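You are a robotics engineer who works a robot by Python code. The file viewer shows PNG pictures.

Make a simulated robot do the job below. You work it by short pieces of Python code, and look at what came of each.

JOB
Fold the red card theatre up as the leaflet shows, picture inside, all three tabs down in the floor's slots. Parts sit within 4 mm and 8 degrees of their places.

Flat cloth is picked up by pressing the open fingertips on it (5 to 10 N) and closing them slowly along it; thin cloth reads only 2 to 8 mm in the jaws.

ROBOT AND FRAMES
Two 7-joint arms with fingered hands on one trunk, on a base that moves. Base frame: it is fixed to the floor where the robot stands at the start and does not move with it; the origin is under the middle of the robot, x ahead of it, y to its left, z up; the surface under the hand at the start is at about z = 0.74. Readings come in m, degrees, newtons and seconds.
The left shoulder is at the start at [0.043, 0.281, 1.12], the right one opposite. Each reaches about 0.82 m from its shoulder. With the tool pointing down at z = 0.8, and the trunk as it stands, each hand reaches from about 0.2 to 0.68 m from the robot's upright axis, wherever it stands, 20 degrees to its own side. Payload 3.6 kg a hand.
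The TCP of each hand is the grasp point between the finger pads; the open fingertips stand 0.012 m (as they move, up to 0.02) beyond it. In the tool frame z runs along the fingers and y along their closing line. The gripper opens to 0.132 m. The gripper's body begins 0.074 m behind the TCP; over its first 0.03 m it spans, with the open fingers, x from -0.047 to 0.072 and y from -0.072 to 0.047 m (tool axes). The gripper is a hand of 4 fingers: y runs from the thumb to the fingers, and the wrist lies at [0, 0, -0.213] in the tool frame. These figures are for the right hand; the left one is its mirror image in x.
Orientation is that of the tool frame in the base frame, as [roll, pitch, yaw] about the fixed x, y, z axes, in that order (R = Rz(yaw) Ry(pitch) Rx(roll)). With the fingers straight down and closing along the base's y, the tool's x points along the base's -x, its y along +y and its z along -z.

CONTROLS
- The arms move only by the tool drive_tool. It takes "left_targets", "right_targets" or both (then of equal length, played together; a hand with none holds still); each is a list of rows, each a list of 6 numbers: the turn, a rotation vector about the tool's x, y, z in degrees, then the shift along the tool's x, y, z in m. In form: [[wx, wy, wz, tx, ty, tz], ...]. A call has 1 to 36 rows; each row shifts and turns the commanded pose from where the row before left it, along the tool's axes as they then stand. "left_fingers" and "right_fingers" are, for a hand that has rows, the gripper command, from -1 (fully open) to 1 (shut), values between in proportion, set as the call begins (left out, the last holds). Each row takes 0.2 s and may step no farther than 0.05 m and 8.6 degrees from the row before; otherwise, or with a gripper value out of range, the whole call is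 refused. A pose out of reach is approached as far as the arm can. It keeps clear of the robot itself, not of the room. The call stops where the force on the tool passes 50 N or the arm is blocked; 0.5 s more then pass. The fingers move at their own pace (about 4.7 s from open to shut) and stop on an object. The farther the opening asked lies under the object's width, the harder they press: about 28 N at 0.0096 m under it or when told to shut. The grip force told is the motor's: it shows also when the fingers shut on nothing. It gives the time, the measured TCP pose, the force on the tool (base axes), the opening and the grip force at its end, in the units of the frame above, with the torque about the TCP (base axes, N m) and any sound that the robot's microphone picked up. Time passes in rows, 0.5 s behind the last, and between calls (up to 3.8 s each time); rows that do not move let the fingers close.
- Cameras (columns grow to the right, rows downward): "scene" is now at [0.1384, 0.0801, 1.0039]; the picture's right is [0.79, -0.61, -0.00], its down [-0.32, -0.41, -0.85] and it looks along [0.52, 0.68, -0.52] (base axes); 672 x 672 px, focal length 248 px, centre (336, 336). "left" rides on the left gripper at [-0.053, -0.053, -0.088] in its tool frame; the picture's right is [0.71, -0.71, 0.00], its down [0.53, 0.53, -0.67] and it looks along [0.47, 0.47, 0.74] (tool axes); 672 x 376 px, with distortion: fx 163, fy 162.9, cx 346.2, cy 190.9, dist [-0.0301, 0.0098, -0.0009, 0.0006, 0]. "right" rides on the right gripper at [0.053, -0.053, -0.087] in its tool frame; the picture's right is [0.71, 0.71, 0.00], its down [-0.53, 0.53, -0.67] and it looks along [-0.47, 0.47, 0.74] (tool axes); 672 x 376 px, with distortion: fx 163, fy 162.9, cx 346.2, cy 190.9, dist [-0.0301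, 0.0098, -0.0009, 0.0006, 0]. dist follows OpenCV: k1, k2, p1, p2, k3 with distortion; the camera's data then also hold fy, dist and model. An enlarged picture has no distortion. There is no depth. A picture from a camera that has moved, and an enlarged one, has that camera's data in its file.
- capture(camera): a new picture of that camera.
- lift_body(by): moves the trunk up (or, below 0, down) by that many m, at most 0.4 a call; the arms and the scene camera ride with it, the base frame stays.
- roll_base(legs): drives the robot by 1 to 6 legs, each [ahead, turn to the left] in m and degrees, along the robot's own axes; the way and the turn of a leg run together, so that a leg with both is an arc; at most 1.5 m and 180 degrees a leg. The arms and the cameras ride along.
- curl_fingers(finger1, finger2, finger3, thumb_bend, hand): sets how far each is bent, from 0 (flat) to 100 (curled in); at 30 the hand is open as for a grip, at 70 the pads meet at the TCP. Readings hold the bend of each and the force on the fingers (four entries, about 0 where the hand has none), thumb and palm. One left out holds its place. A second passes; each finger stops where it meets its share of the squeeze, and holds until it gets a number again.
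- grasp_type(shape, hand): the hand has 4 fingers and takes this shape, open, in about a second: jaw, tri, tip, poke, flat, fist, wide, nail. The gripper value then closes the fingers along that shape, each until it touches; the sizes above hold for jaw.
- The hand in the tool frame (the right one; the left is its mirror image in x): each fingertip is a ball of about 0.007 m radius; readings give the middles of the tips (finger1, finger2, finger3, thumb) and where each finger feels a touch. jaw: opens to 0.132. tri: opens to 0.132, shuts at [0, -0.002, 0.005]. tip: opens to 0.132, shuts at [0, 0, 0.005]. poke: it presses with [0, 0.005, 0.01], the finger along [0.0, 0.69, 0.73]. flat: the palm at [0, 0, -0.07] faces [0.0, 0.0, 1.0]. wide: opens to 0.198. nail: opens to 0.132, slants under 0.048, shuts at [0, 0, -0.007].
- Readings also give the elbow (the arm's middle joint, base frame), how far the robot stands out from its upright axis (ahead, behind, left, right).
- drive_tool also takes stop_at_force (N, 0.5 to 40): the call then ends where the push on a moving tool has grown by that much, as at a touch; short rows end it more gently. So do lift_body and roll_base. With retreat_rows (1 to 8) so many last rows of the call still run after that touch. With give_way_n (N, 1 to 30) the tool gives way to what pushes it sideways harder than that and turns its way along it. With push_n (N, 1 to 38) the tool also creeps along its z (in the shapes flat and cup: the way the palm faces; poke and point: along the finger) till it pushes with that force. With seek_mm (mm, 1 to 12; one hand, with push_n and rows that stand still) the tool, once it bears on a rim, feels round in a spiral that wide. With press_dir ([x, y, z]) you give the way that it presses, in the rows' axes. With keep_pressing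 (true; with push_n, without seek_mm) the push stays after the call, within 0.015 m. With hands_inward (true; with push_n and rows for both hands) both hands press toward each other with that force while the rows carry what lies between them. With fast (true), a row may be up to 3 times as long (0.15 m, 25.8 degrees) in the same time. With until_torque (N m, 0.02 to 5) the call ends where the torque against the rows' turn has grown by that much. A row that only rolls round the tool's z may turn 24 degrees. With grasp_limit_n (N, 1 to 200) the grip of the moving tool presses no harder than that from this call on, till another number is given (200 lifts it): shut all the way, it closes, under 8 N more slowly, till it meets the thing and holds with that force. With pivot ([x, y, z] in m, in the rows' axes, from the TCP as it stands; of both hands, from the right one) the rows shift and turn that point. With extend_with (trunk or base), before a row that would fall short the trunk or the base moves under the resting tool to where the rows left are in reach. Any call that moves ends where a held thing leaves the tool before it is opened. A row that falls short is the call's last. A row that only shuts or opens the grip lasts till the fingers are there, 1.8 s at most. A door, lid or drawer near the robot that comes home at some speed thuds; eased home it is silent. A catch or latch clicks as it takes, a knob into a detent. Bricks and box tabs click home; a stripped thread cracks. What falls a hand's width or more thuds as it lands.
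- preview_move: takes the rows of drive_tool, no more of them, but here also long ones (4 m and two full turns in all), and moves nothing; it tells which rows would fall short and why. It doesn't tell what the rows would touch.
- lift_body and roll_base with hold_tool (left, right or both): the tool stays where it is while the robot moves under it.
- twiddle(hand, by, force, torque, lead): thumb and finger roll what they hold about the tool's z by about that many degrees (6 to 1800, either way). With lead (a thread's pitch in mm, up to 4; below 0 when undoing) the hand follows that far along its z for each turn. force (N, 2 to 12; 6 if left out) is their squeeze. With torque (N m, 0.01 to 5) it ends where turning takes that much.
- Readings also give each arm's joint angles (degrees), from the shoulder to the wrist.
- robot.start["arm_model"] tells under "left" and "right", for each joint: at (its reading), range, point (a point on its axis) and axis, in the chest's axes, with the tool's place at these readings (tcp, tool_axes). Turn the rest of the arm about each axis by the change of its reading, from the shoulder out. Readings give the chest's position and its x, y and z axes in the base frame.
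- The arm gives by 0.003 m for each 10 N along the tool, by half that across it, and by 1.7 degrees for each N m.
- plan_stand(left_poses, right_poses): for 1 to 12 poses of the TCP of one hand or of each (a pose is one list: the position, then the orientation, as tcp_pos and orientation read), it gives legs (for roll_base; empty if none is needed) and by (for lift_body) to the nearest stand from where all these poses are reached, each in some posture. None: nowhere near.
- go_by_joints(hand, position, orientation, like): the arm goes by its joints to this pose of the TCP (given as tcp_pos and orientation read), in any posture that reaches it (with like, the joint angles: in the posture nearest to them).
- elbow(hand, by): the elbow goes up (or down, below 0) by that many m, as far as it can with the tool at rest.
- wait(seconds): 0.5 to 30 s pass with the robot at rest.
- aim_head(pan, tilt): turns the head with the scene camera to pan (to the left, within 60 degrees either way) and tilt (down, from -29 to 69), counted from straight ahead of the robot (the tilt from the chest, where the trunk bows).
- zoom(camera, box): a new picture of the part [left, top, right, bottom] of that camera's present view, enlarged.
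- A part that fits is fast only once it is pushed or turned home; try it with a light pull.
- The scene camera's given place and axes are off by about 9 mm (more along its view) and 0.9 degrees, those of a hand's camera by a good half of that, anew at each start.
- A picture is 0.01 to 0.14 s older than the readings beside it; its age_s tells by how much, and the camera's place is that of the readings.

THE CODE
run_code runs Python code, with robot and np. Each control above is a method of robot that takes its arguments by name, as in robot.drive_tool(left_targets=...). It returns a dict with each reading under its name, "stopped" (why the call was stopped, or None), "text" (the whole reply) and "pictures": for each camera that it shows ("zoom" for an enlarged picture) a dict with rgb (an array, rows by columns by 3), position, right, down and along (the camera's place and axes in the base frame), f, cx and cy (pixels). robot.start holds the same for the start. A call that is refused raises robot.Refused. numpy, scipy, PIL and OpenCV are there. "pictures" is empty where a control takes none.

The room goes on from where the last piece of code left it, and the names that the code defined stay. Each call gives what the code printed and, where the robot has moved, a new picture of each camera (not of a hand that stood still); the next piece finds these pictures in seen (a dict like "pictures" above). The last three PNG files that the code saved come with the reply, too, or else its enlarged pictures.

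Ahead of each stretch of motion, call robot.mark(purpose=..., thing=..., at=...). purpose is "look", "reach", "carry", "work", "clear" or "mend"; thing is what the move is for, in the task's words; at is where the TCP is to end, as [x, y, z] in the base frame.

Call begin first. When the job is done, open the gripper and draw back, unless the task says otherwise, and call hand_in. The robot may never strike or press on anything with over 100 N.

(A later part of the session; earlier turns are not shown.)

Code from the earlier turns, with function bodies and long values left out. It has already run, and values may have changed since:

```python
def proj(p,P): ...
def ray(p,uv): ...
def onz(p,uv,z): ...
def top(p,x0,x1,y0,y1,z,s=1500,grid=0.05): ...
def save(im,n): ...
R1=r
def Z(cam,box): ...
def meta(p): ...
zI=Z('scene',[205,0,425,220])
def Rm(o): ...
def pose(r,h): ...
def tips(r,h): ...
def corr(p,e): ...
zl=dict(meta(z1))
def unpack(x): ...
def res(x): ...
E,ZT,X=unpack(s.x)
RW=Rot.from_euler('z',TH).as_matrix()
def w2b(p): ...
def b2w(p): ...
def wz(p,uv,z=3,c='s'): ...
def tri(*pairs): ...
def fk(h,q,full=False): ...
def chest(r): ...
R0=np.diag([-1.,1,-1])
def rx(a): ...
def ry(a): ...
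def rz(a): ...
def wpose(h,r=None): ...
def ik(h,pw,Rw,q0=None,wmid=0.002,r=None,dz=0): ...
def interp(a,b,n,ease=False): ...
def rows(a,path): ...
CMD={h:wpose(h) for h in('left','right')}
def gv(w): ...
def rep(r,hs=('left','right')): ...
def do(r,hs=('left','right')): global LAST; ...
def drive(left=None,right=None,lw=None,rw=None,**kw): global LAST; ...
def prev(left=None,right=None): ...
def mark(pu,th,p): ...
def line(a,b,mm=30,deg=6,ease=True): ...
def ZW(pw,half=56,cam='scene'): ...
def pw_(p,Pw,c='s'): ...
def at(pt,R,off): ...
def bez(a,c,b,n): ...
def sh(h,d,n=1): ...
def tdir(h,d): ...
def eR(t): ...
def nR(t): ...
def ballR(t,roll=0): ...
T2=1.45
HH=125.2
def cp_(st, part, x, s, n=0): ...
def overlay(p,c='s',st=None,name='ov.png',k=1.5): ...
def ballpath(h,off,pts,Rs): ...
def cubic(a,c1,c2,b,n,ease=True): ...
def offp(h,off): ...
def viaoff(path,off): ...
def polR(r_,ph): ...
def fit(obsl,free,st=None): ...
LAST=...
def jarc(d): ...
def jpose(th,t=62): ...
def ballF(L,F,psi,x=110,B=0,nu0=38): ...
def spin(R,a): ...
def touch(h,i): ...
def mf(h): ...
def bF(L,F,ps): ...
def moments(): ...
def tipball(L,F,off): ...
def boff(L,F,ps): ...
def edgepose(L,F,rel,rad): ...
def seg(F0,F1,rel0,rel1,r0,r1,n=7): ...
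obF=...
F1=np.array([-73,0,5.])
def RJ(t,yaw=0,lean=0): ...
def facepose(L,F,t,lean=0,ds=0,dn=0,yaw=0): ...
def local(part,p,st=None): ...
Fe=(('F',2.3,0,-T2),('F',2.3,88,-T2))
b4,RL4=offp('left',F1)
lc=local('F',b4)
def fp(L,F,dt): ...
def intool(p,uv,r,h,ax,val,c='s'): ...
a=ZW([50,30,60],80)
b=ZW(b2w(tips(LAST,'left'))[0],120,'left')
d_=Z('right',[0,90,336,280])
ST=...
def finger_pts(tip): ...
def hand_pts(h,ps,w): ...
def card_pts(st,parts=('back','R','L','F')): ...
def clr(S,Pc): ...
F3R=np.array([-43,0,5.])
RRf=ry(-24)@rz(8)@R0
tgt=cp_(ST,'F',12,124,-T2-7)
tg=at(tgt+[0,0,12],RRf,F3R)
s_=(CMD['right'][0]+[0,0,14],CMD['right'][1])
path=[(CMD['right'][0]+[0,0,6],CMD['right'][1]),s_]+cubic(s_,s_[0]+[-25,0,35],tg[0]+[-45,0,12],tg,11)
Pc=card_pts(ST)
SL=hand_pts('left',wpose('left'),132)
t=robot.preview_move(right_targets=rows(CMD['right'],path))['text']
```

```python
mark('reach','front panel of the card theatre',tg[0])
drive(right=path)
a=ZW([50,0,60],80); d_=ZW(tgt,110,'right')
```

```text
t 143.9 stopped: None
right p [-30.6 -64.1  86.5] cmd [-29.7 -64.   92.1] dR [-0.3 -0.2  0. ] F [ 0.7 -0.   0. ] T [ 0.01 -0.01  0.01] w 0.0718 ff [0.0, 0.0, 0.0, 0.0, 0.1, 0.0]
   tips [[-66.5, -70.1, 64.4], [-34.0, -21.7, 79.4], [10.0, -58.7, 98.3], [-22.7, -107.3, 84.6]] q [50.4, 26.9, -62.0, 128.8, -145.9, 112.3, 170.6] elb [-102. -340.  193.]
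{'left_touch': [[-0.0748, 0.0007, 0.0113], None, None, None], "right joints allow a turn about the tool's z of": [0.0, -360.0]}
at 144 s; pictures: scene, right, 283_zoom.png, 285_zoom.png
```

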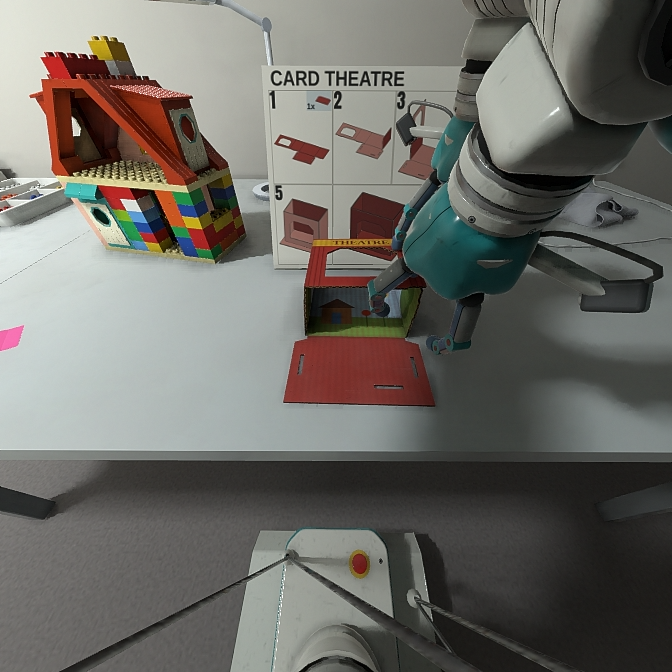

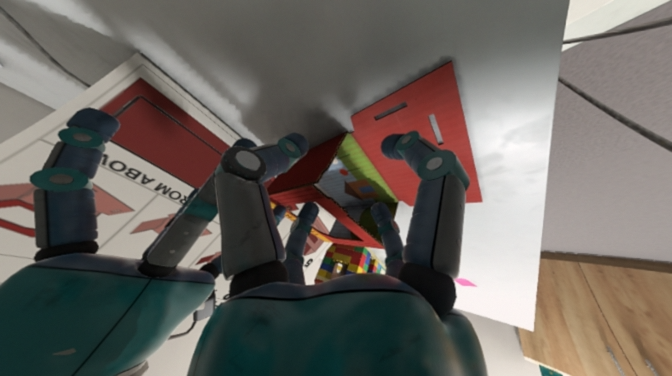

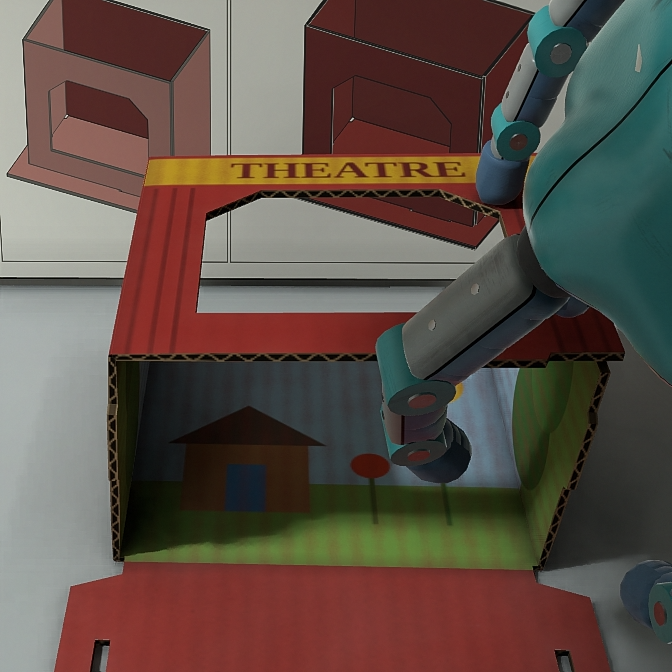

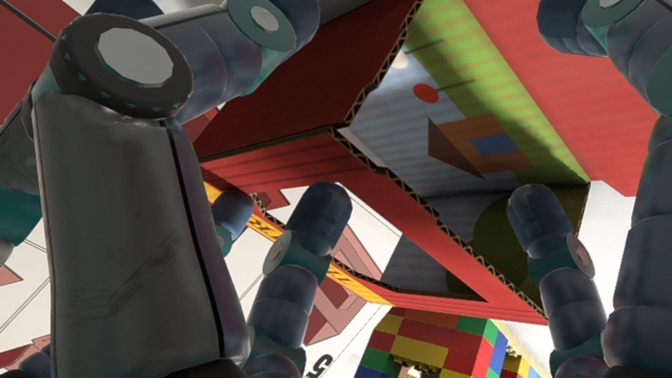

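```python
ST=fit([('s',a,[(('F',22.5,22.2,-T2),(196,313)),(('F',82.5,22.2,-T2),(206,213)),(('F',2.3,140.3,-T2),(623,352)),(('L',2.3,80.1,-T2),(108,357)),(('floor',-11.8,83.2,T2),(70,586)),(('floor',-11.8,-83.2,T2),(590,598)),(('floor',-33.6,72.4,T2),(94,640)),(('floor',-33.6,-67.8,T2),(554,650)),(('R',2.3,36,T2),(567,467))]),obF],['x','y','yaw','F','L','R'])
CMD['right']=(wpose('right')[0],CMD['right'][1])
mark('work','front panel of the card theatre',CMD['right'][0]-[0,0,9])
r=drive(right=sh('right',[1,0,-12],8),stop_at_force=3)
print(touch('right',2),r['left_finger forces'])
a=ZW([50,0,60],80); d_=ZW(tgt,70,'right')
```

```text
{'x': 1.69, 'y': 1.33, 'yaw': -0.92, 'R': 85.8, 'L': 94.19, 'F': 84.61, 'B': 0, 'z': 0, 'roll': 0, 'pitch': 0} res [-0.1  0.3 -0.4  0.7  1.   0.1 -0.7  0.6 -0.1  0.7 -1.7 -2.1  1.1 -0.8 -1.3 -2.5 -0.7 17.9  1.5 -2.9  1.  -6.2  0.1  0.5]
t 146.2 stopped: stopped in row 8 (right hand): the force on the tool changed by as much as was asked; the commanded pose now lies on the row's line, as far along as the tool got
right p [-29.7 -64.9  74.9] cmd [-29.6 -64.1  74.5] dR [-0.4 -0.4  0. ] F [ 0.4 -0.1  1.2] T [-0.01 -0.01  0.01] w 0.0722 ff [0.0, 0.0, 0.5, 0.1, 0.0, 0.0]
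   tips [[-65.5, -70.9, 52.7], [-33.0, -22.5, 67.8], [11.4, -58.8, 87.9], [-21.8, -108.1, 73.1]] q [49.6, 27.2, -63.1, 127.9, -147.4, 110.6, 170.3] elb [-107. -340.  191.]
{'right_touch': [None, None, [-0.0442, 0.0038, 0.0134], None], "right joints allow a turn about the tool's z of": [10.0, -340.0], 'stopped in row 8 (right hand)': "the force on the tool changed by as much as was asked; the commanded pose now lies on the row's line, as far along as the tool got"}
[ 3.9  3.9 -7.4] [0.0, 0.0, 0.1, 0.1, 0.1, 0.0]
at 146 s; pictures: scene, right, 289_zoom.png, 291_zoom.png
```

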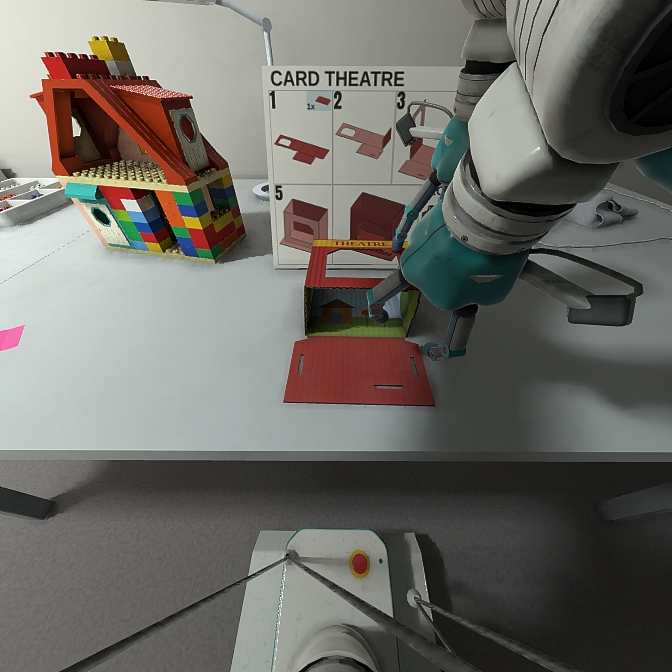

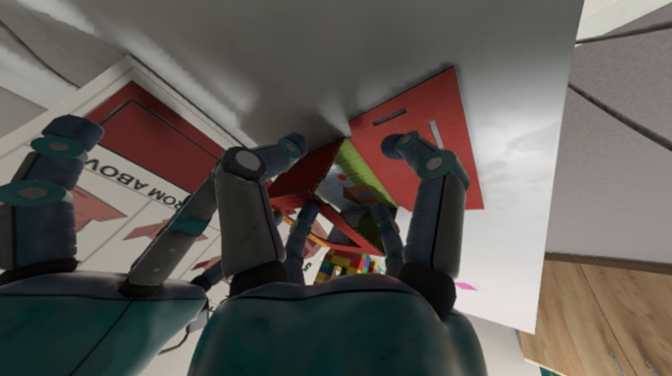

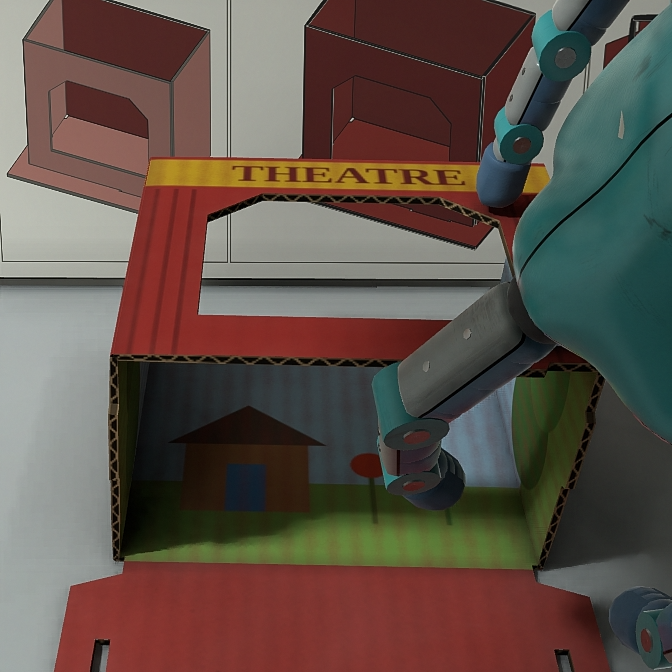

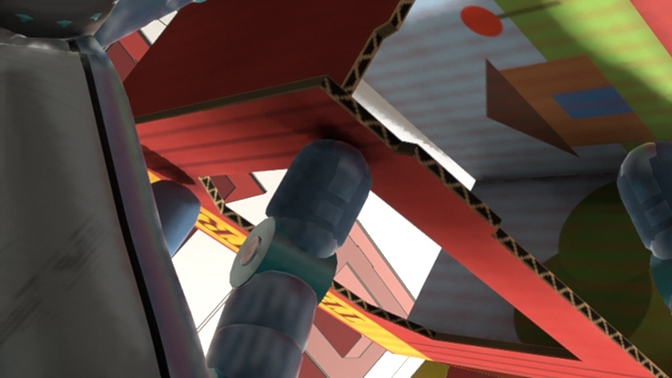

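```python
ST=fit([('s',a,[(('F',22.5,22.2,-T2),(198,315)),(('F',82.5,22.2,-T2),(207,215)),(('F',HH,140.3,-T2),(545,165)),(('L',2.3,80.1,-T2),(110,357)),(('floor',-11.8,83.2,T2),(70,586)),(('floor',-11.8,-83.2,T2),(590,598)),(('floor',-33.6,72.4,T2),(94,640)),(('floor',-33.6,-67.8,T2),(554,650))])],['x','y','yaw','F','L'],dict(ST,R=88.8))
Pc=card_pts(ST); SR=hand_pts('right',wpose('right'),72)
RG=rz(ST['yaw'])@R0
up=(CMD['left'][0]+[12,5,25],CMD['left'][1])
hov=(np.array([124,-6,160.]),RG)
pl=[(CMD['left'][0]+[2,0,8],CMD['left'][1]),up]+cubic(up,up[0]+[22,10,30],[128,-50,165],hov,18)
def leaf(S): return float((((181-S[:,0])*266+147*S[:,2])/304-S[:,3]).min())
print([(round(clr(hand_pts('left',p,132),Pc)),round(clr(hand_pts('left',p,132),SR)),round(leaf(hand_pts('left',p,132)))) for p in pl])
S=hand_pts('left',hov,198); S[:84,2]+=15; print('wide',clr(S,Pc),clr(S,SR),leaf(S))
GO=np.array([0,0,3.5]); XG=113
def grip(B,lean,L=None,F=None):
    st=dict(ST,B=B); 
    if L: st.update(L=L,F=F)
    return at(cp_(st,'F',XG,69.4,2.0),rz(ST['yaw'])@ry(lean)@R0,GO),st
g,_=grip(0,0); S=hand_pts('left',g,160); print('pre',g[0],clr(S,Pc),clr(S,SR),leaf(S))
arc=[grip(B,-20*B/90,90,90) for B in range(0,91,10)]
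for p,st in arc:
    S=hand_pts('left',p,136); print(st['B'],p[0].round(),[round(clr(S[i*21:i*21+21],card_pts(st))) for i in range(4)],ik('left',*p)[:3])
print(robot.preview_move(left_targets=rows(CMD['left'],pl+[g]+[p for p,_ in arc]))['text'])
```

```text
{'x': 1.28, 'y': 1.09, 'yaw': -1.25, 'R': 88.8, 'L': 94.32, 'F': 85.94, 'B': 0, 'z': 0, 'roll': 0, 'pitch': 0} res [-0.   0.4  1.5  0.7 -0.2 -0.2 -1.2  0.7  0.4  0.6 -0.7  0.   1.2 -0.8 -0.8 -0.4]
[(10, 30, 69), (27, 44, 68), (30, 43, 68), (33, 39, 68), (38, 34, 68), (42, 29, 69), (44, 26, 70), (48, 28, 73), (52, 36, 76), (59, 49, 74), (63, 64, 68), (62, 56, 63), (63, 44, 59), (64, 36, 57), (65, 35, 55), (66, 39, 54), (67, 45, 54), (66, 49, 54), (66, 52, 54), (65, 54, 54)]
wide 80.49290087859627 46.89334390759572 32.351072702151875
pre [114.1373  -6.8092  82.5045] -1.576784019666304 41.827895583480775 12.875494752237742
0 [114.  -1.  83.] [10, -4, 47, -6] (array([ 93.,  11., -92.,  59., -81.,  73., -27.]), np.float64(0.0), np.float64(0.0))
10 [ 99.  -0. 101.] [11, -4, 47, -6] (array([ 96.,  15., -93.,  68., -82.,  72., -20.]), np.float64(0.0), np.float64(0.0))
20 [ 80.  -0. 117.] [18, -4, 46, -6] (array([ 99.,  18., -93.,  77., -84.,  71., -13.]), np.float64(0.0), np.float64(0.0))
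30 [ 60.   0. 129.] [27, -4, 46, -6] (array([101.,  20., -93.,  85., -86.,  70.,  -6.]), np.float64(0.0), np.float64(0.0))
40 [ 37.   1. 137.] [37, -4, 47, -6] (array([103.,  21., -94.,  93., -88.,  69.,   1.]), np.float64(0.0), np.float64(0.0))
50 [ 13.   1. 142.] [47, -5, 46, -6] (array([105.,  22., -94., 100., -91.,  69.,   8.]), np.float64(0.0), np.float64(0.0))
60 [-11.   2. 142.] [54, -5, 36, -6] (array([107.,  22., -95., 106., -95.,  68.,  16.]), np.float64(0.0), np.float64(0.0))
70 [-34.   2. 138.] [55, -5, 26, -6] (array([108.,  20., -96., 111., -98.,  68.,  24.]), np.float64(0.0), np.float64(0.0))
80 [-57.   3. 130.] [56, -5, 16, -7] (array([ 110.,   18.,  -98.,  115., -102.,   69.,   32.]), np.float64(0.0), np.float64(0.0))
90 [-78.   3. 118.] [55, -6, 6, -7] (array([ 111.,   15.,  -99.,  119., -106.,   69.,   39.]), np.float64(0.0), np.float64(0.0))
left hand would fall short: row 31 (row 31: the arm would meet the other arm; short by 0.024 m and 2.0 degrees; the last pose is in reach with the trunk moved by 0.1 m; with extend_with the robot looks for a place from which the rows are in reach)
left fingertips at the last pose, as now bent (base frame): [[0.421, 0.485, 0.879], [0.336, 0.538, 0.853], [0.288, 0.45, 0.829], [0.373, 0.397, 0.854]]
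at 146 s; pictures: scene
```

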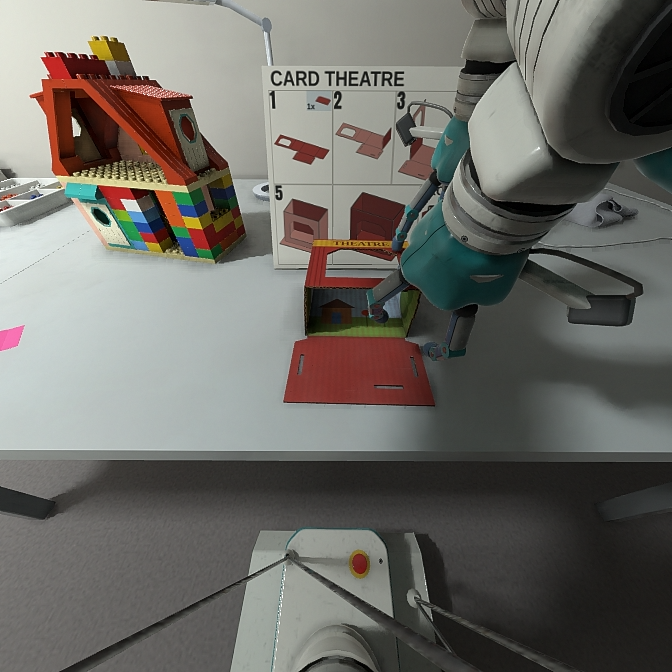

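```python
XG=115; g,_=grip(0,0)
mark('reach','walls of the card theatre',g[0])
drive(left=pl,right=sh('right',[0,0,-0.8],2))
do(robot.grasp_type(shape='wide',hand='left'),['left']); print(LAST['left_fingertips'])
pre=(g[0]+[0,0,19],g[1])
r=drive(left=interp(CMD['left'],pre,9,True),left_fingers=1-2*151/198); print(LAST['left_fingertips'])
rep(r,['right'])
a=ZW([70,0,80],80); b=robot.capture(camera='left')['pictures']['left']; d_=ZW([110,-70,85],60,'right')
```

```text
t 151.3 stopped: None
left p [125.1  -6.8 159.3] cmd [124.  -6. 160.] dR [ 0.   0.3 -0.3] F [-0.5  0.1 -0.5] T [0.03 0.   0.02] w 0.1321 ff [0.0, 0.1, 0.0, 0.0, 0.0, 0.0]
   tips [[198.4, -9.3, 154.3], [126.9, 66.4, 153.4], [52.6, -4.2, 154.8], [123.0, -79.2, 154.7]] q [94.7, 11.7, -77.3, 56.0, -86.9, 86.7, -29.1] elb [-34. 234. 392.]
right p [-29.8 -64.9  74.9] cmd [-29.7 -64.9  74.1] dR [0. 0. 0.] F [ 0.7 -1.2  3.3] T [ 0.04 -0.09 -0.01] w 0.0721 ff [0.0, 0.0, 2.2, 0.0, 0.0, 0.0]
   tips [[-65.6, -70.9, 52.7], [-33.1, -22.4, 67.8], [10.4, -58.4, 88.1], [-21.9, -108.0, 73.1]] q [49.5, 27.2, -63.2, 128.0, -147.5, 110.6, 170.3] elb [-107. -340.  191.]
{'right_touch': [None, None, [-0.0425, 0.0045, 0.0121], None], "left joints allow a turn about the tool's z of": [140.0, -200.0], "right joints allow a turn about the tool's z of": [10.0, -340.0]}
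t 152.2 stopped: None
left p [125.1  -6.8 159.6] cmd [124.  -6. 160.] dR [ 0.   0.3 -0.2] F [ 0.  -0.3  0.1] T [-0.02  0.01  0.01] w 0.1902 ff [0.0, 0.0, 0.0, 0.0, 0.1, 0.0]
   tips [[229.0, -9.3, 176.6], [127.4, 97.8, 177.1], [21.0, -4.1, 176.9], [122.6, -105.4, 173.7]] q [94.8, 11.8, -77.3, 56.0, -86.9, 86.7, -29.1] elb [-34. 232. 390.]
{'right_touch': [None, None, [-0.0442, 0.0039, 0.0133], None]}
[[-0.1039, 0.0002, -0.0175], [0.0004, 0.1047, -0.0175], [0.1042, 0.0001, -0.0167], [0.0, -0.0986, -0.0141]]
t 154.8 stopped: None
left p [116.4  -8.2 100.6] cmd [116.1  -6.9 101.5] dR [ 0.   0.3 -0.3] F [-0.9 -0.3  0.2] T [-0.04 -0.02  0.  ] w 0.1587 ff [0.1, 0.0, 0.0, 0.1, 0.0, 0.0]
   tips [[207.1, -11.4, 105.5], [118.8, 73.6, 100.8], [25.9, -6.1, 106.0], [113.8, -90.0, 100.4]] q [89.7, 10.1, -80.5, 56.9, -90.0, 81.6, -27.7] elb [-36. 239. 359.]
{'right_touch': [None, None, [-0.0434, 0.0044, 0.0128], None], "left joints allow a turn about the tool's z of": [140.0, -200.0]}
[[-0.0907, -0.0007, -0.0053], [-0.0001, 0.0818, -0.0002], [0.0906, -0.0004, -0.0049], [0.0004, -0.0819, 0.0002]]
t 154.8 stopped: None
right p [-29.9 -65.   74.9] cmd [-29.7 -64.9  74.1] dR [0. 0. 0.] F [ 1.  -0.5  2.6] T [ 0.04 -0.13  0.02] w 0.0719 ff [0.0, 0.1, 2.3, 0.1, 0.0, 0.1]
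   tips [[-65.7, -71.0, 52.7], [-33.2, -22.5, 67.8], [10.1, -58.6, 88.3], [-22.1, -108.1, 73.1]] q [49.5, 27.2, -63.2, 128.0, -147.5, 110.6, 170.3] elb [-107. -340.  191.]
{'right_touch': [None, None, [-0.0434, 0.0044, 0.0128], None], "left joints allow a turn about the tool's z of": [140.0, -200.0]}
at 156 s; pictures: scene, left, 299_zoom.png, 302_zoom.png
```

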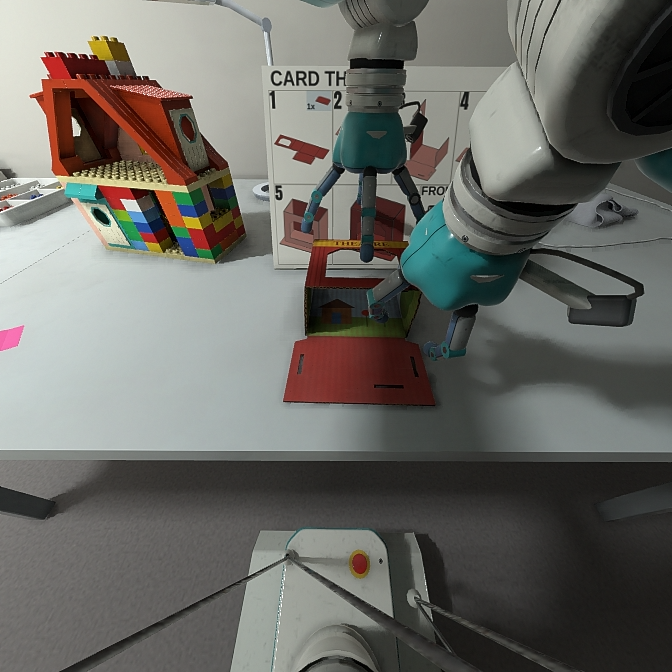

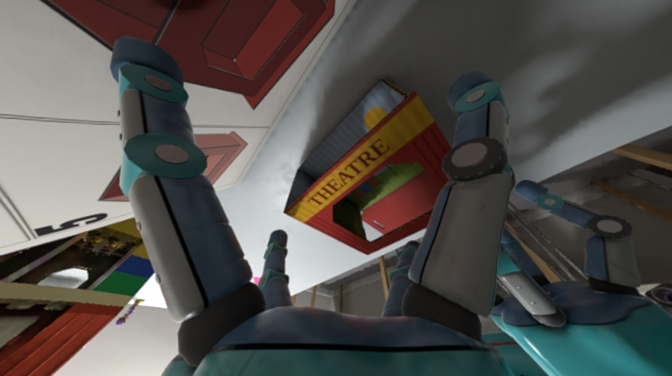

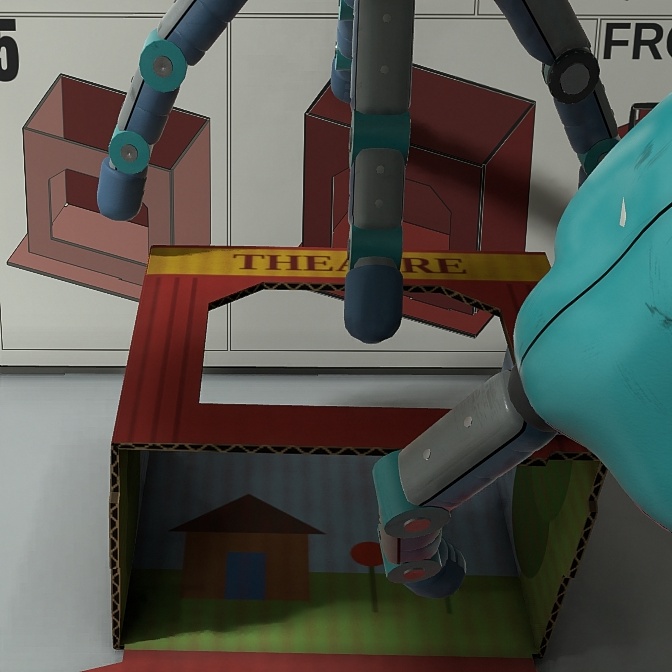

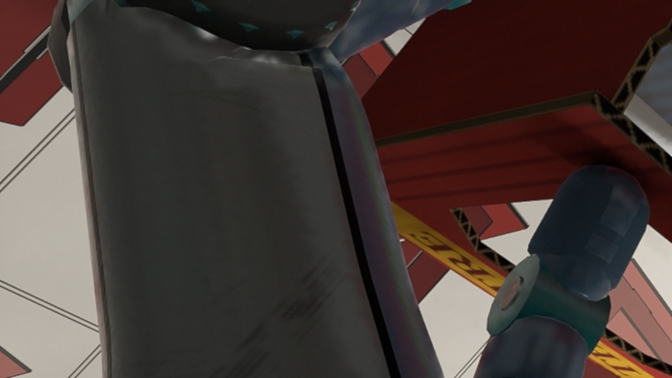

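```python
tp=b2w(tips(LAST,'left')); print(pw_(a,tp))
o,d=ray(corr(a,E['s']),(120.5,198)); o=b2w(o); d=d@RW; print('ball seen',o+d*(118.5-o[0])/d[0])
XG=118.5; GO=np.array([0,0,2.0])
gp=cp_(ST,'F',XG,69.4,0.8); print(gp,cp_(ST,'L',XG,79,-T2),cp_(ST,'F',XG,140.3,0))
tg=at(gp+[0,0.6,0.4],RG,GO)
mark('reach','walls of the card theatre',tg[0])
r=drive(left=interp(CMD['left'],tg,5,True)); print(LAST['left_fingertips'],LAST['left_finger forces'])
a=ZW([90,0,80],70); print(pw_(a,b2w(tips(LAST,'left'))))
b=ZW(cp_(ST,'F',XG,140.3,0),70,'left'); c=ZW(cp_(ST,'F',XG,0,0),56,'left')
```

```text
[[348.2695 101.7238]
 [114.6504 204.9698]
 [372.1362 328.2897]
 [598.413  214.8879]]
ball seen [118.5     71.3602 103.3171]
[119.6359  -6.9348  80.2045] [121.185   63.9727  80.3345] [118.0873 -77.8208  80.6801]
t 157.1 stopped: None
left p [120.9  -6.8  81.8] cmd [119.6  -6.3  82.6] dR [ 0.   0.3 -0.3] F [0.1 0.7 0.7] T [-0.01  0.    0.  ] w 0.1493 ff [0.1, 0.0, 0.0, 0.0, 0.0, 0.1]
   tips [[203.2, -8.8, 81.4], [123.3, 75.0, 82.0], [38.4, -5.0, 83.0], [118.3, -88.6, 81.6]] q [88.2, 8.6, -81.3, 53.9, -90.7, 80.1, -29.4] elb [-37. 230. 350.]
{'right_touch': [None, None, [-0.0429, 0.004, 0.013], None], "left joints allow a turn about the tool's z of": [140.0, -200.0]}
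[[-0.0823, 0.0002, 0.0], [-0.0001, 0.0818, -0.0002], [0.0825, -0.0005, -0.0007], [0.0004, -0.0819, 0.0002]] [0.1, 0.0, 0.0, 0.0, 0.0, 0.1]
[[343.6788 182.5876]
 [ 89.9923 279.3771]
 [366.3219 422.9675]
 [618.0943 290.7322]]
at 157 s; pictures: scene, left, 306_zoom.png, 308_zoom.png, 310_zoom.png
```

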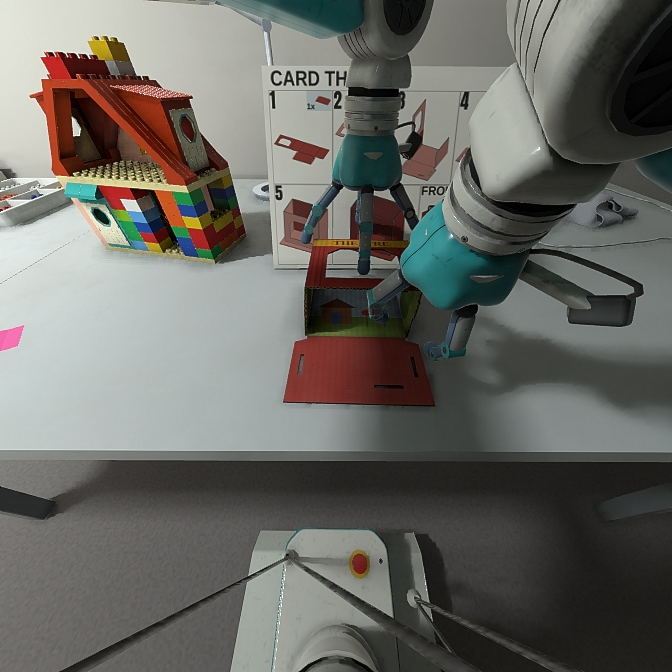

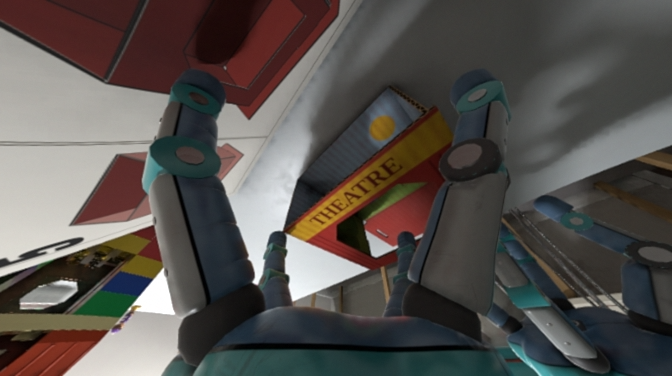

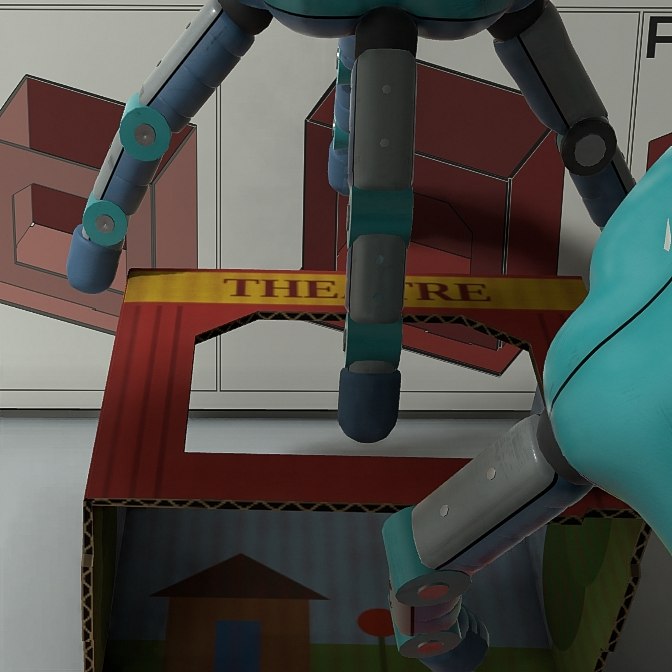

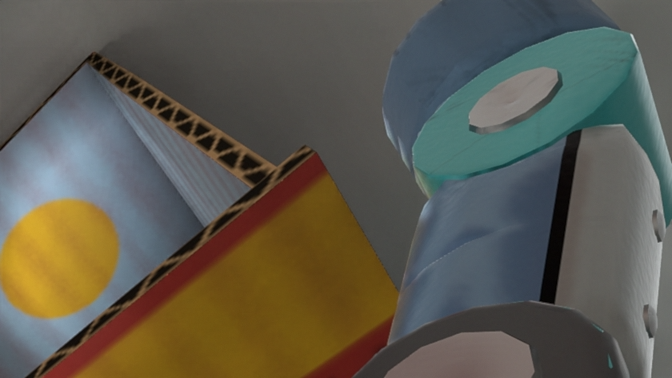

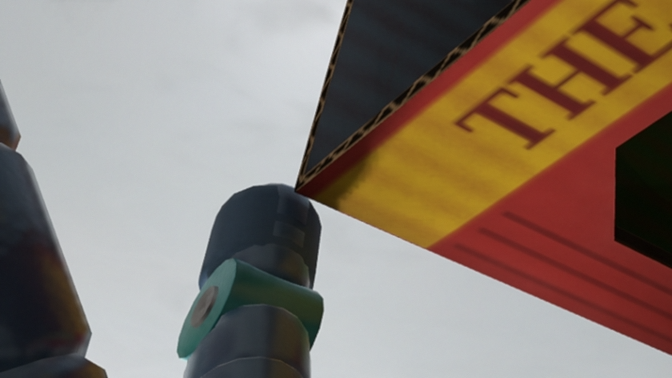

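```python
tg=(CMD['left'][0]+[-1.5,0.3,-2],rz(0.3)@CMD['left'][1])
mark('reach','walls of the card theatre',tg[0])
drive(left=[tg])
r=drive(left=[tg]*6,left_fingers=1-2*137/198,grasp_limit_n=10); print(LAST['left_fingertips'],LAST['left_finger_force'],touch('left',1),touch('left',3),mf('left'))
rep(r,['right'])
a=ZW([90,0,80],70); print(pw_(a,b2w(tips(LAST,'left'))))
b=ZW(cp_(ST,'F',XG,140.3,0),70,'left'); c=ZW(cp_(ST,'F',XG,0,0),56,'left')
```

```text
t 157.7 stopped: None
left p [117.7  -6.5  79.4] cmd [118.1  -6.   80.6] dR [ 0.3  0.3 -0.1] F [-0.1  0.5  0.1] T [-0.05  0.02  0.01] w 0.1503 ff [0.0, 0.1, 0.0, 0.0, 0.1, 0.1]
   tips [[200.0, -7.8, 79.0], [119.5, 75.3, 80.8], [35.2, -5.4, 80.6], [115.7, -88.3, 78.8]] q [88.1, 8.8, -81.4, 54.7, -90.8, 80.0, -28.3] elb [-35. 232. 347.]
{'right_touch': [None, None, [-0.0441, 0.0034, 0.0131], None], "left joints allow a turn about the tool's z of": [140.0, -200.0]}
t 159.8 stopped: None
left p [118.9  -6.4  80.8] cmd [118.1  -6.   80.6] dR [ 0.3  0.3 -0.2] F [0.2 0.9 1.9] T [-0.07  0.01  0.01] w 0.133 ff [0.1, 1.4, 0.1, 0.0, 1.3, 0.0]
   tips [[190.7, -7.9, 75.6], [120.5, 70.6, 78.3], [45.1, -5.0, 76.0], [117.3, -83.5, 78.0]] q [88.1, 8.8, -81.4, 54.7, -90.8, 80.0, -28.4] elb [-37. 233. 350.]
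{'left_mean force': [0.25, 0.18, 1.26], 'left_touch': [None, [0.0, 0.0708, 0.0012], None, [0.0002, -0.0709, -0.0002]], 'right_mean force': [0.45, -0.47, 2.29], 'right_touch': [None, None, [-0.0429, 0.0041, 0.0127], None], "left joints allow a turn about the tool's z of": [140.0, -200.0]}
[[-0.0718, 0.0, 0.0049], [0.0, 0.077, 0.0029], [0.0738, -0.0001, 0.0052], [0.0001, -0.0771, 0.0024]] 0.5 [-0.1 -6.2  1.7] [0.  6.2 2.6] [0.29 0.1  1.26]
t 159.8 stopped: None
right p [-30.2 -65.   75.2] cmd [-29.7 -64.9  74.1] dR [0. 0. 0.] F [-0.9 -0.6  2.1] T [ 0.06 -0.11 -0.04] w 0.0722 ff [0.0, 0.0, 3.0, 0.0, 0.0, 0.1]
   tips [[-66.0, -71.0, 53.0], [-33.6, -22.5, 68.1], [9.5, -59.1, 87.1], [-22.4, -108.1, 73.4]] q [49.5, 27.2, -63.2, 128.0, -147.5, 110.7, 170.3] elb [-107. -340.  191.]
{'left_mean force': [0.25, 0.18, 1.26], 'left_touch': [None, [0.0, 0.0708, 0.0012], None, [0.0002, -0.0709, -0.0002]], 'right_mean force': [0.45, -0.47, 2.29], 'right_touch': [None, None, [-0.0429, 0.0041, 0.0127], None], "left joints allow a turn about the tool's z of": [140.0, -200.0]}
[[341.7526 208.7606]
 [104.3767 290.2997]
 [362.1399 427.7904]
 [599.1666 298.7068]]
at 160 s; pictures: scene, left, 315_zoom.png, 317_zoom.png, 319_zoom.png
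```

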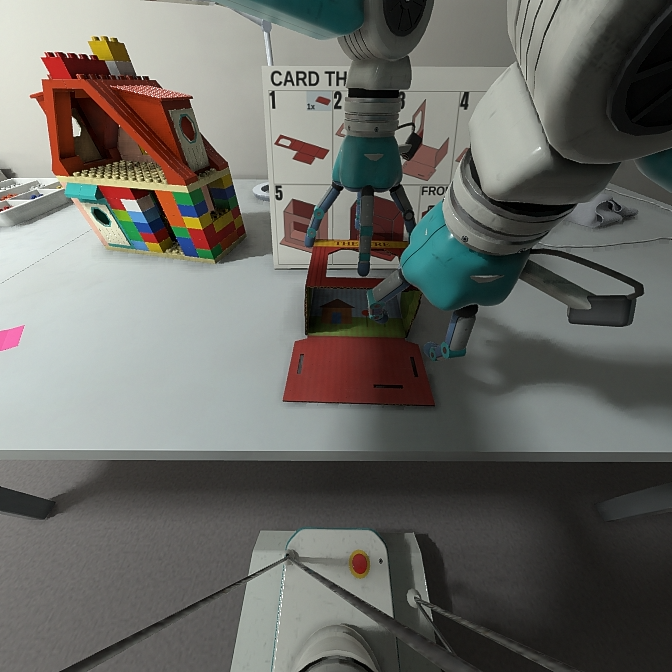

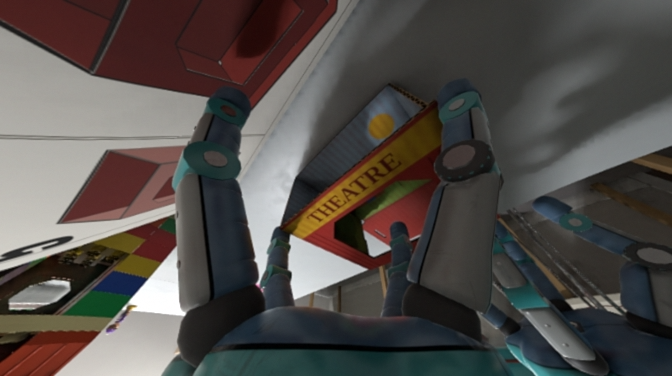

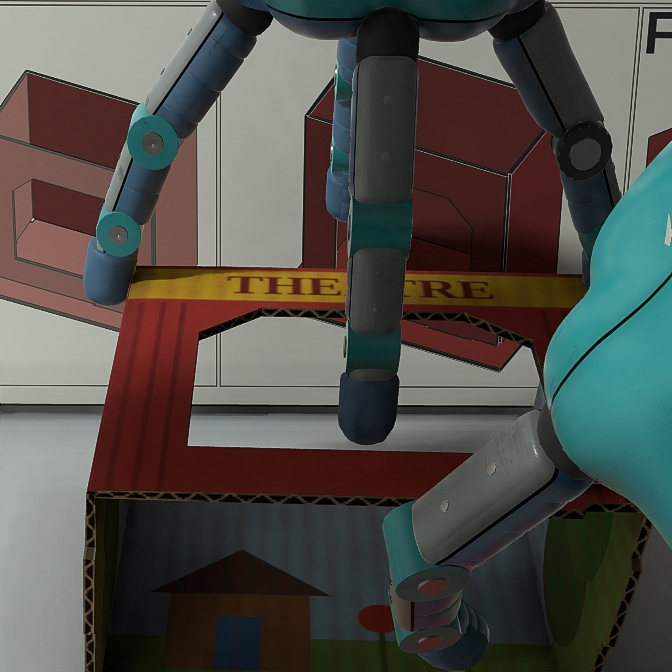

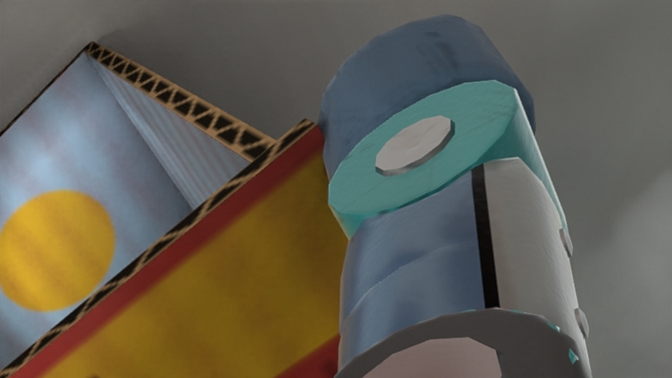

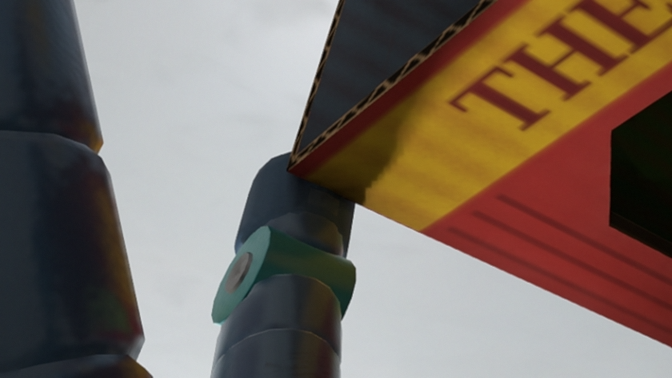

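```python
r=do(robot.wait(seconds=1.0),['left']); print(LAST['left_fingertips'],LAST['left_finger_force'],LAST['left_bend'],mf('left'))
```

```text
t 160.8 stopped: None
left p [118.9  -6.5  80.8] cmd [118.1  -6.   80.6] dR [ 0.2  0.3 -0.2] F [ 0.5 -0.3  1.1] T [-0.01 -0.02  0.  ] w 0.1349 ff [0.0, 1.4, 0.0, 0.0, 1.5, 0.0]
   tips [[193.1, -7.6, 76.2], [120.5, 70.5, 78.2], [44.8, -4.6, 76.8], [117.2, -83.6, 78.2]] q [88.1, 8.9, -81.4, 54.7, -90.8, 80.0, -28.4] elb [-37. 233. 350.]
{'left_mean force': [0.18, 0.26, 1.11], 'left_touch': [None, [-0.0006, 0.0712, 0.001], None, [-0.0005, -0.0711, 0.0004]], 'right_mean force': [-0.04, -0.93, 2.82], 'right_touch': [None, None, [-0.0433, 0.0043, 0.0132], None]}
[[-0.0742, 0.0004, 0.0042], [0.0, 0.077, 0.0029], [0.0741, 0.0004, 0.0044], [0.0001, -0.0771, 0.0024]] 0.7 [29.0, 26.0, 29.0, 26.0] [0.25 0.2  1.11]
at 161 s; pictures: scene
```

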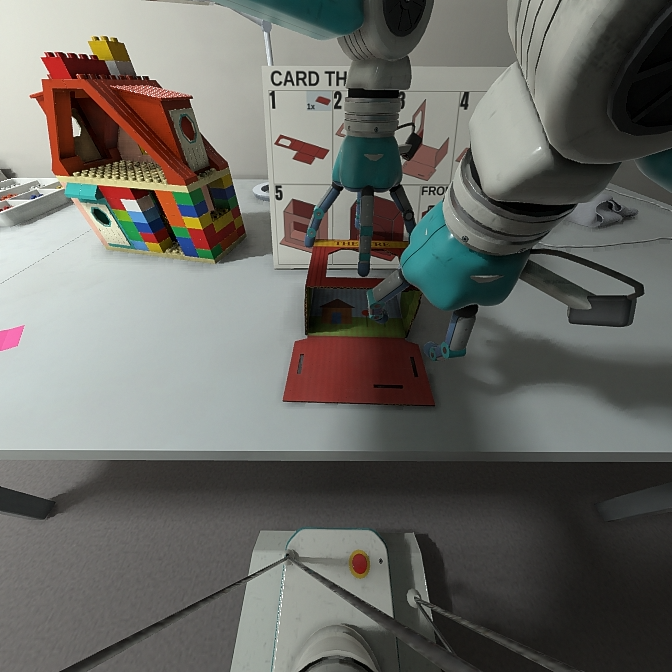

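```python
r=do(robot.curl_fingers(finger2=35,thumb_bend=35,hand='left')); print(LAST['left_fingertips'],LAST['left_finger_force'],LAST['left_bend'],touch('left',1),touch('left',3))
a=ZW([90,0,80],70)
b=ZW(cp_(ST,'F',XG,140.3,0),70,'left'); c=ZW(cp_(ST,'F',XG,0,0),56,'left')
```

```text
t 161.9 stopped: None
left p [118.8  -6.4  80.5] cmd [118.1  -6.   80.6] dR [ 0.3  0.3 -0.2] F [0.8 0.5 0.4] T [0.03 0.   0.01] w 0.0933 ff [0.0, 0.7, 0.0, 0.1, 0.0, 0.1]
   tips [[193.0, -7.5, 76.0], [120.2, 69.7, 78.5], [44.8, -4.5, 76.5], [117.2, -84.5, 77.7]] q [88.1, 8.8, -81.4, 54.7, -90.8, 80.0, -28.4] elb [-37. 233. 350.]
right p [-30.2 -65.   74.9] cmd [-29.7 -64.9  74.1] dR [0. 0. 0.] F [-0.7 -1.2  2.7] T [ 0.   -0.1  -0.01] w 0.0719 ff [0.0, 0.0, 2.1, 0.0, 0.0, 0.0]
   tips [[-66.0, -71.0, 52.7], [-33.6, -22.5, 67.8], [10.7, -58.8, 87.2], [-22.4, -108.1, 73.1]] q [49.5, 27.2, -63.2, 128.0, -147.5, 110.6, 170.3] elb [-107. -340.  191.]
{'left_mean force': [0.24, 0.76, 0.78], 'left_touch': [None, [0.0001, 0.07, 0.0018], None, None], 'right_mean force': [0.01, -0.46, 1.86], 'right_touch': [None, None, [-0.0449, 0.0042, 0.0136], None]}
[[-0.0742, 0.0004, 0.0042], [0.0002, 0.0761, 0.0024], [0.0741, 0.0004, 0.0044], [0.0, -0.0781, 0.0024]] 0.1 [29.0, 27.0, 29.0, 21.0] [-0.  -6.1  0.6] None
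at 162 s; pictures: scene, left, 325_zoom.png, 327_zoom.png, 329_zoom.png
```

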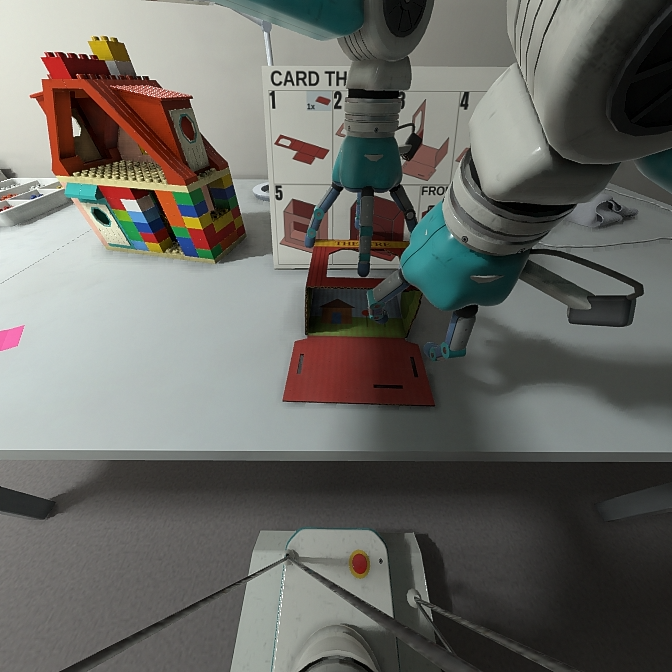

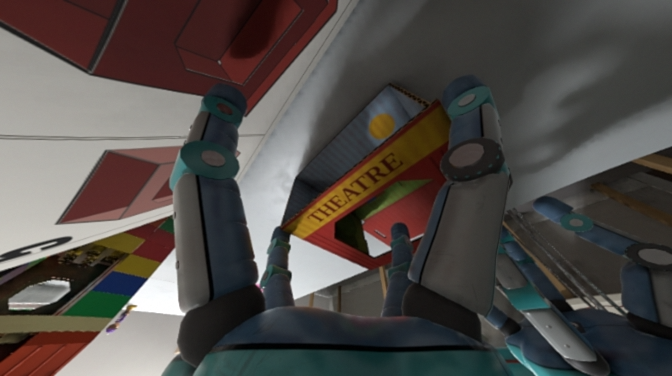

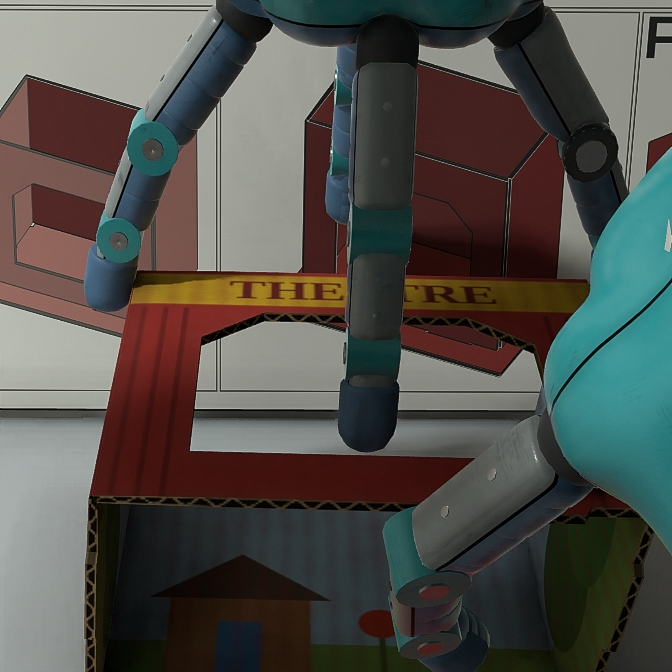

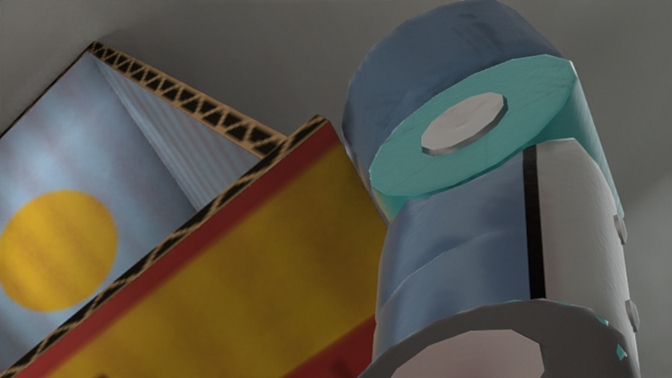

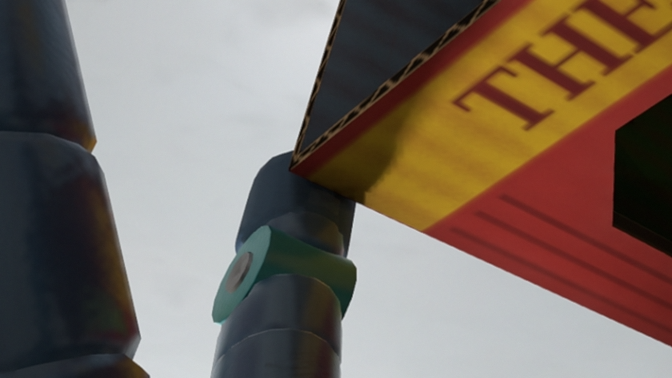

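```python
r=do(robot.wait(seconds=1.0),['left']); print(LAST['left_fingertips'],LAST['left_finger_force'],LAST['left_bend'],LAST['left_shape'],mf('left'))
```

```text
t 162.9 stopped: None
left p [118.9  -6.4  80.5] cmd [118.1  -6.   80.6] dR [ 0.3  0.3 -0.2] F [0.1 0.9 1.1] T [ 0.02 -0.01 -0.01] w 0.0933 ff [0.0, 0.8, 0.0, 0.0, 0.0, 0.0]
   tips [[193.1, -7.5, 76.0], [120.8, 69.9, 77.3], [44.8, -4.5, 76.5], [117.3, -84.5, 77.7]] q [88.1, 8.8, -81.4, 54.7, -90.8, 80.0, -28.4] elb [-37. 233. 350.]
{'left_mean force': [-0.22, 0.65, 0.37], 'left_touch': [None, [0.0004, 0.0702, 0.001], None, None], 'right_mean force': [-0.47, -0.88, 2.2], 'right_touch': [None, None, [-0.0437, 0.004, 0.0132], None]}
[[-0.0742, 0.0004, 0.0042], [-0.0003, 0.0763, 0.0036], [0.0741, 0.0004, 0.0044], [0.0, -0.0781, 0.0024]] 1.0 [29.0, 27.0, 29.0, 21.0] fingers [-0.03  0.69  0.37]
at 163 s; pictures: scene
```

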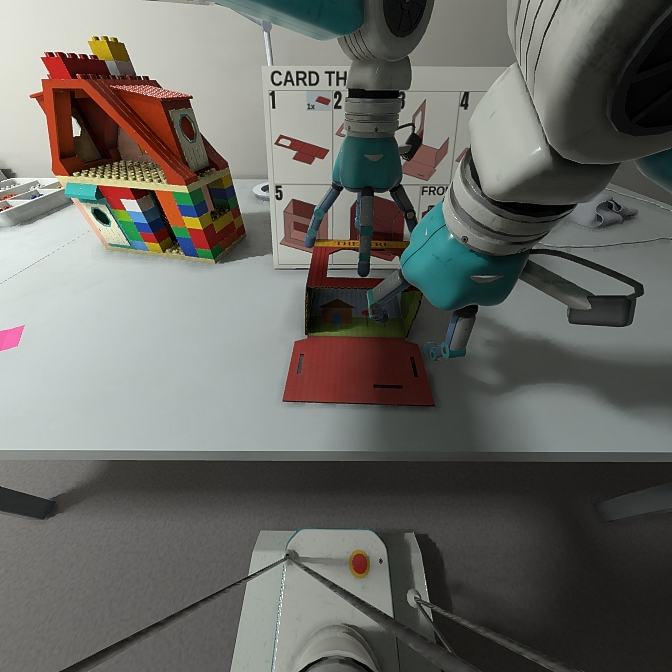

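```python
r=drive(left=[CMD['left']]*7,left_fingers=1-2*108/198,grasp_limit_n=12); print(LAST['left_fingertips'],LAST['left_finger_force'],LAST['left_shape'],touch('left',1),touch('left',3),mf('left'))
rep(r,['right'])
a=ZW([90,0,80],70)
b=ZW(cp_(ST,'F',XG,140.3,0),70,'left'); c=ZW(cp_(ST,'F',XG,0,0),56,'left')
```

```text
t 165.2 stopped: None
left p [118.8  -8.1  82.5] cmd [118.1  -6.   80.6] dR [-0.3  0.3 -0. ] F [ 0.3 -0.3  4.2] T [-0.22  0.    0.  ] w 0.0984 ff [0.1, 12.5, 0.0, 0.0, 13.1, 0.1]
   tips [[160.2, -8.8, 73.7], [120.2, 65.8, 78.5], [76.7, -7.7, 74.2], [117.4, -83.8, 79.8]] q [88.1, 9.1, -81.2, 55.1, -90.7, 79.8, -28.3] elb [-34. 236. 350.]
{'left_mean force': [0.04, 0.2, 2.58], 'left_touch': [None, [0.0001, 0.0697, 0.0033], None, [-0.0002, -0.0725, 0.0022]], 'right_mean force': [0.09, -0.12, 1.57], 'right_touch': [None, None, [-0.0435, 0.0044, 0.0118], None], "left joints allow a turn about the tool's z of": [140.0, -200.0]}
[[-0.0415, 0.0001, 0.0086], [-0.0002, 0.074, 0.0036], [0.042, -0.0002, 0.0086], [0.0001, -0.0757, 0.0031]] 6.2 wide [-0.4 -4.3  0.3] [0.4 3.2 0.9] [0.09 0.18 2.58]
t 165.2 stopped: None
right p [-30.1 -64.8  74.7] cmd [-29.7 -64.9  74.1] dR [0.1 0.  0. ] F [-0.2  0.2  1.4] T [ 0.05 -0.04 -0.02] w 0.0719 ff [0.0, 0.0, 1.3, 0.0, 0.0, 0.1]
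   tips [[-65.9, -70.8, 52.5], [-33.4, -22.3, 67.7], [10.9, -58.7, 87.0], [-22.2, -108.0, 72.8]] q [49.5, 27.2, -63.2, 127.9, -147.4, 110.6, 170.3] elb [-107. -340.  191.]
{'left_mean force': [0.04, 0.2, 2.58], 'left_touch': [None, [0.0001, 0.0697, 0.0033], None, [-0.0002, -0.0725, 0.0022]], 'right_mean force': [0.09, -0.12, 1.57], 'right_touch': [None, None, [-0.0435, 0.0044, 0.0118], None], "left joints allow a turn about the tool's z of": [140.0, -200.0]}
at 165 s; pictures: scene, left, 335_zoom.png, 337_zoom.png, 339_zoom.png
```

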